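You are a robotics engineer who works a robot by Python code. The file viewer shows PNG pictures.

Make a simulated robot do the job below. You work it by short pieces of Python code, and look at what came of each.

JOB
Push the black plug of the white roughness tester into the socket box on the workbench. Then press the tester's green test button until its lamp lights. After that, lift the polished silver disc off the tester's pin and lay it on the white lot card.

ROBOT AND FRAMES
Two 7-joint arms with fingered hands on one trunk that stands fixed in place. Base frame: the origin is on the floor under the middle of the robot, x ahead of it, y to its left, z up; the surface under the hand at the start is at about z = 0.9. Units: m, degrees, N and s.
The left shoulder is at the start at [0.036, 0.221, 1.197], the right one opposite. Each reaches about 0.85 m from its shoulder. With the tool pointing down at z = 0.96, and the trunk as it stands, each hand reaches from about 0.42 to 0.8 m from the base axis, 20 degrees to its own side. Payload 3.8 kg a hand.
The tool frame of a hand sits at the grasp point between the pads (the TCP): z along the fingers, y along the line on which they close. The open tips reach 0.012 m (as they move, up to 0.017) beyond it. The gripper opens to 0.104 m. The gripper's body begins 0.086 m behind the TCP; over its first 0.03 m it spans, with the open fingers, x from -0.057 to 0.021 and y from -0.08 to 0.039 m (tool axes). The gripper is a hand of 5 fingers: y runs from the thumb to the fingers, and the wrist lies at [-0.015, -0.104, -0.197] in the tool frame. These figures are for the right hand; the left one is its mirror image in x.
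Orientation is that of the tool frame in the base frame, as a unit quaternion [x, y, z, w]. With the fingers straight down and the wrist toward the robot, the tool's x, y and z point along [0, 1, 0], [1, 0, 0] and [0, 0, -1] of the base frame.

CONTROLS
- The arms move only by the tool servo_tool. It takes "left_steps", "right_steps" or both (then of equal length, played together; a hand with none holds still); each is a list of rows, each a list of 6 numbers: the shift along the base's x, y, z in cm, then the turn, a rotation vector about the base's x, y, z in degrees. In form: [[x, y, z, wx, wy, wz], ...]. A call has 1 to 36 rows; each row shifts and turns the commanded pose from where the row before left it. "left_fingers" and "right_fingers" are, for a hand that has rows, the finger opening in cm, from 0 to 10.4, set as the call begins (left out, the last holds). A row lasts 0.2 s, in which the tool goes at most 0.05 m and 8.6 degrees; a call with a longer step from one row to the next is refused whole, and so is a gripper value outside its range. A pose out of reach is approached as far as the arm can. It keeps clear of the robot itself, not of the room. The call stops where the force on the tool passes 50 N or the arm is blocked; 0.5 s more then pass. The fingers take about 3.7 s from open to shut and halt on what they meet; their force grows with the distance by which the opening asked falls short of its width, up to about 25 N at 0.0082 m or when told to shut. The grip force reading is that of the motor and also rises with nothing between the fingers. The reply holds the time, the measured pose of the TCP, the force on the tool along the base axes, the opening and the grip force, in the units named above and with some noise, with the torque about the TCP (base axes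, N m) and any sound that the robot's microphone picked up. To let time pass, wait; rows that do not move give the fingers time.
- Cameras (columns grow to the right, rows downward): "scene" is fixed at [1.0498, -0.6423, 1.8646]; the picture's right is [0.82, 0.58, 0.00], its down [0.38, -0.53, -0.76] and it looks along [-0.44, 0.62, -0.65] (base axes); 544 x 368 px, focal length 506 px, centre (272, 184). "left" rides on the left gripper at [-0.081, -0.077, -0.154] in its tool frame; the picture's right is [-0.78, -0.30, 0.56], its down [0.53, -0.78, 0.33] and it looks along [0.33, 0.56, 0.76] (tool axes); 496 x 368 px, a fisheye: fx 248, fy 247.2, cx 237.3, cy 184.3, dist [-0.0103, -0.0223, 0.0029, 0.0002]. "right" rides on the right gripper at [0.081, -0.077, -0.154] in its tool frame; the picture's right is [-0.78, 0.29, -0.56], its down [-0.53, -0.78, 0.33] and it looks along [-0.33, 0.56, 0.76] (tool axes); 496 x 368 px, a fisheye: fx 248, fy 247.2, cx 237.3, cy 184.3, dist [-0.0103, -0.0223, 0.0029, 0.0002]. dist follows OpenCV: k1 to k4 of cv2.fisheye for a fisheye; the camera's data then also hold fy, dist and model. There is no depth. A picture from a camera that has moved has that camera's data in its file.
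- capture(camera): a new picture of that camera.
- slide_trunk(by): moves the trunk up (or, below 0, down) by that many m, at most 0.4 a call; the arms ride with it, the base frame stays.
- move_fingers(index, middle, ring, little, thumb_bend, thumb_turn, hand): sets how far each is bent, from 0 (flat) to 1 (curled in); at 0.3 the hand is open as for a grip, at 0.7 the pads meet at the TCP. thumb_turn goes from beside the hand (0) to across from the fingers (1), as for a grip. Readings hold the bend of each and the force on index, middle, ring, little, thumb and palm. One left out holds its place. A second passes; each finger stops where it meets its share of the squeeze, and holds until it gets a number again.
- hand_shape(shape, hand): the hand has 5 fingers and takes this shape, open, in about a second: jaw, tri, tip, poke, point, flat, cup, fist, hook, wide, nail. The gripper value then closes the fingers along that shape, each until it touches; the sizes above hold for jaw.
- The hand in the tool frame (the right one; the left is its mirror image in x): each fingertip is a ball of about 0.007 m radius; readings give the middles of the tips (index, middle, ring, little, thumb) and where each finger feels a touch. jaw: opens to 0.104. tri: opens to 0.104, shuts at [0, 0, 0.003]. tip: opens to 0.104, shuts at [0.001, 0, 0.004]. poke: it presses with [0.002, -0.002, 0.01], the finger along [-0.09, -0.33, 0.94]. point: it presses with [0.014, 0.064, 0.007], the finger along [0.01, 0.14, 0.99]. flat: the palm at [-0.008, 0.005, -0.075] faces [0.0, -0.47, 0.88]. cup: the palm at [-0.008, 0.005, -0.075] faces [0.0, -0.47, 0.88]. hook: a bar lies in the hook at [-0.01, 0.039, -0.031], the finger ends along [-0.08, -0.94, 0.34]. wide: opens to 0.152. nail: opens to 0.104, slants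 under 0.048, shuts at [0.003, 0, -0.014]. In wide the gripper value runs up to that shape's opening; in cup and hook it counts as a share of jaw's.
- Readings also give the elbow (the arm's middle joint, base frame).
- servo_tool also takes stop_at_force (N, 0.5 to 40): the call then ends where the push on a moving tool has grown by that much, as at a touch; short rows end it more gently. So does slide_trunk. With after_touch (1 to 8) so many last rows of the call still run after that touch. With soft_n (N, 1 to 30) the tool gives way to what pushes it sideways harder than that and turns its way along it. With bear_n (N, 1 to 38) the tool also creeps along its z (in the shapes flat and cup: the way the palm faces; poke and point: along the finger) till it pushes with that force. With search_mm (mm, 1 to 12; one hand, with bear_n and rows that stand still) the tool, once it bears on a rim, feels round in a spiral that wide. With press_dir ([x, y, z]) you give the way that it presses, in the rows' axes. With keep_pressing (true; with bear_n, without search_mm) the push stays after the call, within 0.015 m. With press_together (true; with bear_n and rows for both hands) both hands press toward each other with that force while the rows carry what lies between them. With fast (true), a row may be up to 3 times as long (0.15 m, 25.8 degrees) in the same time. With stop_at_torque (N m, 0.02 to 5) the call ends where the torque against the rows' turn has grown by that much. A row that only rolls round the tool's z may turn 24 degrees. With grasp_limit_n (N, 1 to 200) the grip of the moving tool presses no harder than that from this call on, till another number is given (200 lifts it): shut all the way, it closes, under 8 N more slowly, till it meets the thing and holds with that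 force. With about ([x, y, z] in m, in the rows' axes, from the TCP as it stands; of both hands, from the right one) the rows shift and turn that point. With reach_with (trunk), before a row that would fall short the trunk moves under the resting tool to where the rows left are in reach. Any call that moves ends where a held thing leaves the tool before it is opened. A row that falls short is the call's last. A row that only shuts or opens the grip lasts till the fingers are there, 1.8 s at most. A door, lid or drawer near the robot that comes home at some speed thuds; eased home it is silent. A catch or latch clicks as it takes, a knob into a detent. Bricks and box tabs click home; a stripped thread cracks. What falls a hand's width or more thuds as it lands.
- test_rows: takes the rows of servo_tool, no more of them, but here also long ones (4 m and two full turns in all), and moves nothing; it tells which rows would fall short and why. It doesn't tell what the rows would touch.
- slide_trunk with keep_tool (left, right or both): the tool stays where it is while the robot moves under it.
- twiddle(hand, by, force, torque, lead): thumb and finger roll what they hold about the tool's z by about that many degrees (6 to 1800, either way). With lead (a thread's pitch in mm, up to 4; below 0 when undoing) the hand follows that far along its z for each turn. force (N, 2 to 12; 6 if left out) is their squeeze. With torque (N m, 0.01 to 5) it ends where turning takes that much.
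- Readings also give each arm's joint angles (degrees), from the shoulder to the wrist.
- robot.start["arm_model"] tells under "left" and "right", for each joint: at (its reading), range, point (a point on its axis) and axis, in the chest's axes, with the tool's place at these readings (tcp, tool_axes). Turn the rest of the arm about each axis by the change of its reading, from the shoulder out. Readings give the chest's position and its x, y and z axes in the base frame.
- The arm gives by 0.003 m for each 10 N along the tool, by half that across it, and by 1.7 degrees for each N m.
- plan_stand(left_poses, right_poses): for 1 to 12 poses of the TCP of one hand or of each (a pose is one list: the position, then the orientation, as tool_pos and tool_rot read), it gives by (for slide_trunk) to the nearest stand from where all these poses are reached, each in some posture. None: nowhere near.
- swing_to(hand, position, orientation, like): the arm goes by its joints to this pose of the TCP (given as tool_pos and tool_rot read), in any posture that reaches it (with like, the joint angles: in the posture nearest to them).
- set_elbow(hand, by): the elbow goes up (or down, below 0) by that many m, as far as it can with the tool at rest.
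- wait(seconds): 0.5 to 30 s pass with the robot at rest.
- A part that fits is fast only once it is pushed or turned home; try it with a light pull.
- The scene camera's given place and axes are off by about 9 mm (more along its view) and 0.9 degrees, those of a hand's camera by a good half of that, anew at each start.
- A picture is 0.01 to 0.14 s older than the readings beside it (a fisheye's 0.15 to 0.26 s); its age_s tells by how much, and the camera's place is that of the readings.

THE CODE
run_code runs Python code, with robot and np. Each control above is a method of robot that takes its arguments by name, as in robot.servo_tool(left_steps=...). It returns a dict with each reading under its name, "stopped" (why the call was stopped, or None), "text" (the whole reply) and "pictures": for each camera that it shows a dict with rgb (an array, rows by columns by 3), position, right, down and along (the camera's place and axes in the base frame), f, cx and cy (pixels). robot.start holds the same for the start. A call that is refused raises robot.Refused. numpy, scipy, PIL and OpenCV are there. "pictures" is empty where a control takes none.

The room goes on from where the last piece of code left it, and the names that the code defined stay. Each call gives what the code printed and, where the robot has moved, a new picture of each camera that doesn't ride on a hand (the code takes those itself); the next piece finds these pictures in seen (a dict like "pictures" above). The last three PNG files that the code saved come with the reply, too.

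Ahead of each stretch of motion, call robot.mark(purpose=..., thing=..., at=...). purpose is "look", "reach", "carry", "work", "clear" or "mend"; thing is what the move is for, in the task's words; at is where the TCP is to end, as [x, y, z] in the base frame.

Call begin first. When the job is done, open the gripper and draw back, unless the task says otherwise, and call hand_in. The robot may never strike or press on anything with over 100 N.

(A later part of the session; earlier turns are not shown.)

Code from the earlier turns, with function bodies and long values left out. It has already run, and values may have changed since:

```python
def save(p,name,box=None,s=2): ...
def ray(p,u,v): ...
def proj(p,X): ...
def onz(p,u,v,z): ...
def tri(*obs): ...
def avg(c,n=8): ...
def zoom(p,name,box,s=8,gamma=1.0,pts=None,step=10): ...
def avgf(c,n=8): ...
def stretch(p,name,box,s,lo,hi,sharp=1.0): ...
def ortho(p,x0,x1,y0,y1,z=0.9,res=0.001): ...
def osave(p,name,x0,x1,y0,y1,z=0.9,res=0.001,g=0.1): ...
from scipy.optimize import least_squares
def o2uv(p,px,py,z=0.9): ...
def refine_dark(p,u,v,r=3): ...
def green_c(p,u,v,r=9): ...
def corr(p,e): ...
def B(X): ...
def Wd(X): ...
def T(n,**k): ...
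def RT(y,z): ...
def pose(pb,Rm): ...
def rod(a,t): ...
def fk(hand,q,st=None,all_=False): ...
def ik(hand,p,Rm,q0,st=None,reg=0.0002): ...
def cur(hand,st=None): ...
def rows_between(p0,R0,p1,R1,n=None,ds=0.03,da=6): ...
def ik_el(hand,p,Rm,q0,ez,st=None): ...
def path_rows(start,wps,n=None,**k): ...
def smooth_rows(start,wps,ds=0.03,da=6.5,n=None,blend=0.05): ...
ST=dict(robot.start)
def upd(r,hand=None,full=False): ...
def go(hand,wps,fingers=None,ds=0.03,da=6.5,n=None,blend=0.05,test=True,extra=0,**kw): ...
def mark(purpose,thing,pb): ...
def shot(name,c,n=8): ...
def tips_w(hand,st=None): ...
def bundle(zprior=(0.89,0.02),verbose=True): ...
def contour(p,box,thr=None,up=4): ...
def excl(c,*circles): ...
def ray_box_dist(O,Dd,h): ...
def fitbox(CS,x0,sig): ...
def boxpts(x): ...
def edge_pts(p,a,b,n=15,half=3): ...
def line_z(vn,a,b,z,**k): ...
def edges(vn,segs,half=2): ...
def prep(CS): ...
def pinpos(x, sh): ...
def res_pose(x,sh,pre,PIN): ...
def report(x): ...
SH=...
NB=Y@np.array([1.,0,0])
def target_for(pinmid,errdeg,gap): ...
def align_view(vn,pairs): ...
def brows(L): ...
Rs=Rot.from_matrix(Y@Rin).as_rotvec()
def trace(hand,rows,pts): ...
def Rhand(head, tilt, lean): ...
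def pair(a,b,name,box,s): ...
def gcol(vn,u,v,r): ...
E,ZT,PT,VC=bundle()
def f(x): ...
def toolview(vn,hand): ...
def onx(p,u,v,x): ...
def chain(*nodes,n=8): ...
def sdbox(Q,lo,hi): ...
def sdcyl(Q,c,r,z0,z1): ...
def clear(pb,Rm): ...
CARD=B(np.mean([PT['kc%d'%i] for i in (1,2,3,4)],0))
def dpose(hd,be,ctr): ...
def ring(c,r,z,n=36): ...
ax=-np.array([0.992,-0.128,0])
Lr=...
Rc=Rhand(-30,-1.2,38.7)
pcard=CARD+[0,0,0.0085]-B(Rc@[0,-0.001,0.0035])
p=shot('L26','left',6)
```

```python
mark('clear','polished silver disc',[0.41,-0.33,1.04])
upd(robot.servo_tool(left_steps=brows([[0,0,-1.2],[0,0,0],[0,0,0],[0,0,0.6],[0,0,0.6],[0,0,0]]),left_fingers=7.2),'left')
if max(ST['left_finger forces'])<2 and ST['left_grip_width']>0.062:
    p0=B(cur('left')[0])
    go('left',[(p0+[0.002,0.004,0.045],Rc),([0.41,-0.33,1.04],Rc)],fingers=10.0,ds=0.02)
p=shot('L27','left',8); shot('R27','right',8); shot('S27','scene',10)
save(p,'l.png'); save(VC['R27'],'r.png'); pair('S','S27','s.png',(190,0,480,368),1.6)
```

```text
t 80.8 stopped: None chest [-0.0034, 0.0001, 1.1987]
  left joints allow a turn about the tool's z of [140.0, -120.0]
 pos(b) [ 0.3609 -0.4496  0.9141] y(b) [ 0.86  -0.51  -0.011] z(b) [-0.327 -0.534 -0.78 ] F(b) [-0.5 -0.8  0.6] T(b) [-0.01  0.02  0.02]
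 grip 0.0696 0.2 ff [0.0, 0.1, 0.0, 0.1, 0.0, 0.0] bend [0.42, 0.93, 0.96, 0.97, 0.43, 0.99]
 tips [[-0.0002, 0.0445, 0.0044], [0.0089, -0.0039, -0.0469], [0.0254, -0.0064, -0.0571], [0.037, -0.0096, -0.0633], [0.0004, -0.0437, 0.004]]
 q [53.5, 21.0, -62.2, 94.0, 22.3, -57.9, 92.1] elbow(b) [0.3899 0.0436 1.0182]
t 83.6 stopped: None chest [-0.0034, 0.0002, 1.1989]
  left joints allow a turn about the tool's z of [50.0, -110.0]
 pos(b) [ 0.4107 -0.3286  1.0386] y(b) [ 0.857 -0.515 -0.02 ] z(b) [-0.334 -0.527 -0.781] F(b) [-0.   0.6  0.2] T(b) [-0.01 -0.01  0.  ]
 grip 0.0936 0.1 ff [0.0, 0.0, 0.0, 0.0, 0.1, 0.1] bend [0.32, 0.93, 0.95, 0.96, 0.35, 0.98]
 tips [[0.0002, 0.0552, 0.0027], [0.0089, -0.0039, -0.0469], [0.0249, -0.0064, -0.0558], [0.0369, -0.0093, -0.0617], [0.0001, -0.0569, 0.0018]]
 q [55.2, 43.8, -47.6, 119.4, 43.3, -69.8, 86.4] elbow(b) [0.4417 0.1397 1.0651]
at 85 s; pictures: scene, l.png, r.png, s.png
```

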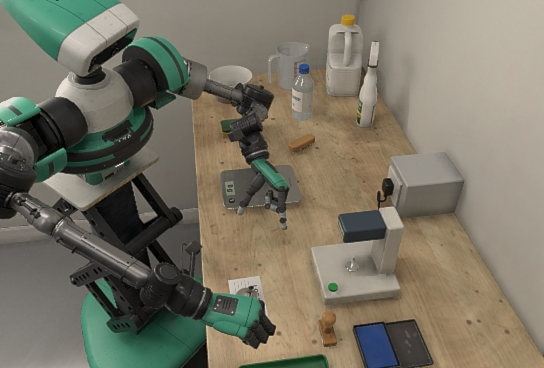

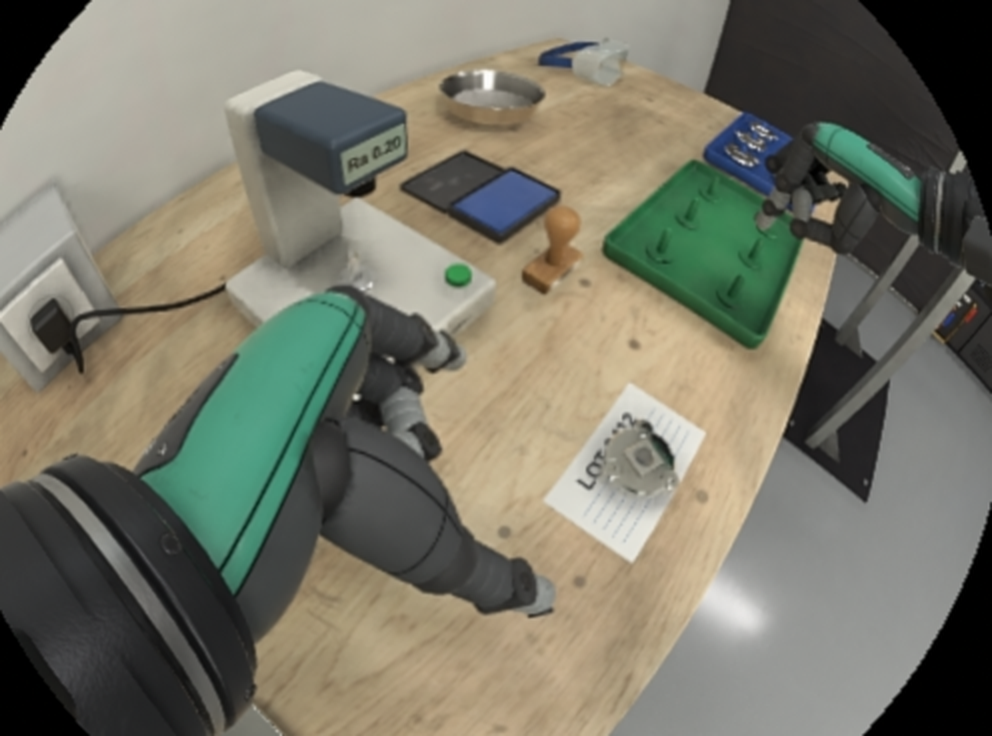

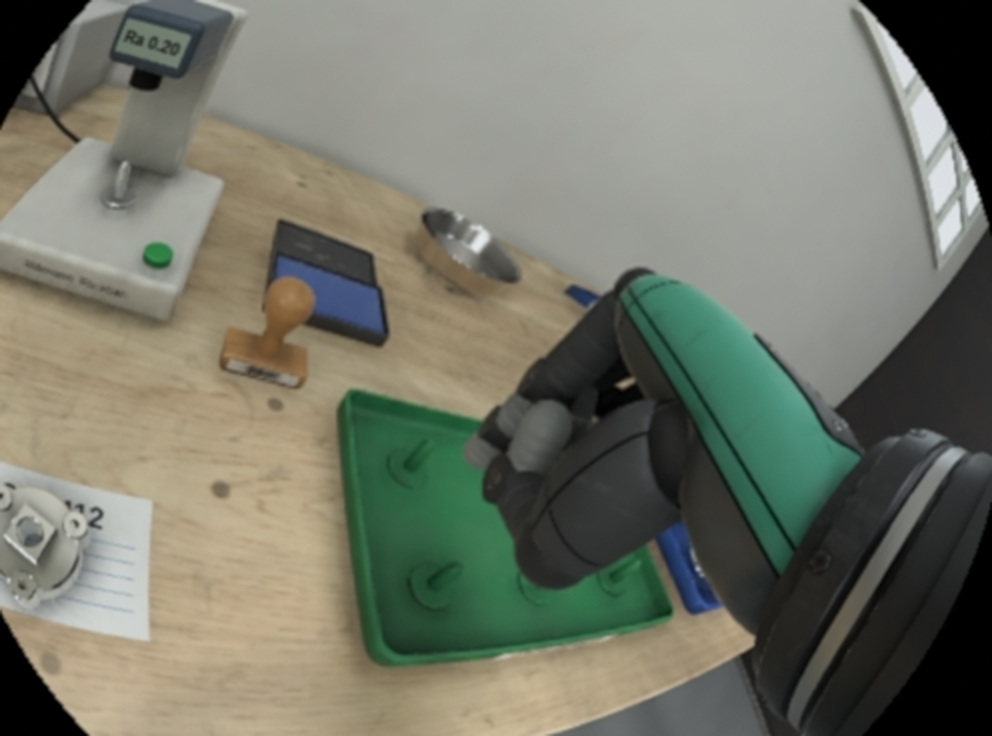

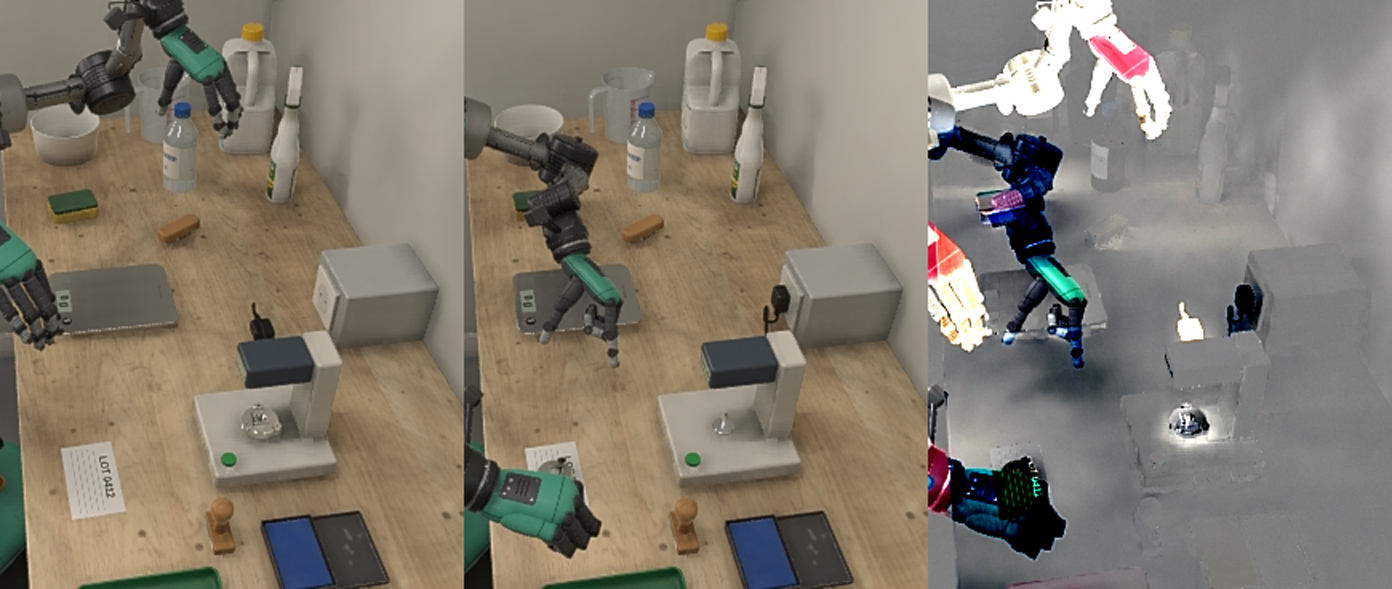

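```python
mark('clear','green test button',B(cur('right')[0]))
upd(robot.hand_shape(shape='jaw',hand='right'),'right')
print('disc',B(onz(VC['L27'],322,229,0.921)),'card',CARD)
shot('S28','scene',10)
CS28={'S28':edges('S28',[((384,177.8),(389.5,177.3)),((390.5,178.3),(393.7,184)),((393.6,186),(392,194)),((391,195),(386.5,195.3)),((383,179),(381.5,186)),((381.5,188),(384,194))],1.5)}
s=least_squares(lambda x:res_pose(np.r_[(B(PT['holeL'])+B(PT['holeR']))/2-NB*x[0],Rs],SH,prep(CS28),[]),[0.013],loss='soft_l1',x_scale=.001,jac='3-point'); print('gap mm',(s.x[0]-SH[2])*1000)
```

```text
t 86.2 stopped: None chest [-0.0033, 0.0002, 1.1989]
 pos(b) [ 0.3782 -0.6302  1.0295] y(b) [ 0.856 -0.318  0.407] z(b) [ 0.414 -0.048 -0.909] F(b) [-0.1  0.3 -0.2] T(b) [0. 0. 0.]
 grip 0.0972 0.0 ff [0.0, 0.0, 0.0, 0.1, 0.1, 0.0] bend [0.33, 0.32, 0.35, 0.43, 0.32, 0.97]
 tips [[0.0055, 0.0552, 0.0039], [-0.0107, 0.0556, 0.0039], [-0.028, 0.052, 0.0022], [-0.0449, 0.0456, -0.0137], [-0.0005, -0.0569, 0.0026]]
 q [124.7, 33.7, -147.3, 74.1, -157.4, -8.9, -73.1] elbow(b) [-0.0595 -0.4528  1.2956]
disc [ 0.3563 -0.4482  0.921 ] card [ 0.3588 -0.4506  0.8983]
gap mm 0.5959326232956342
at 87 s; pictures: scene
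```

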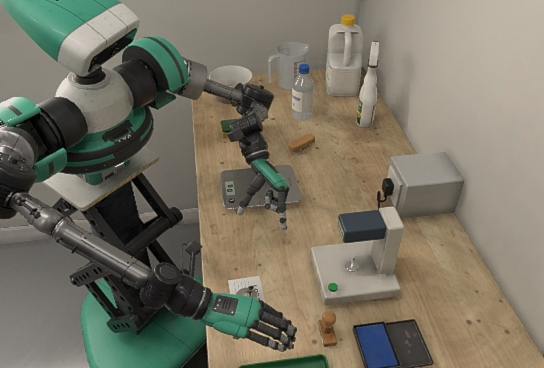

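Request:
hand_in()

```text
Handed in.
```

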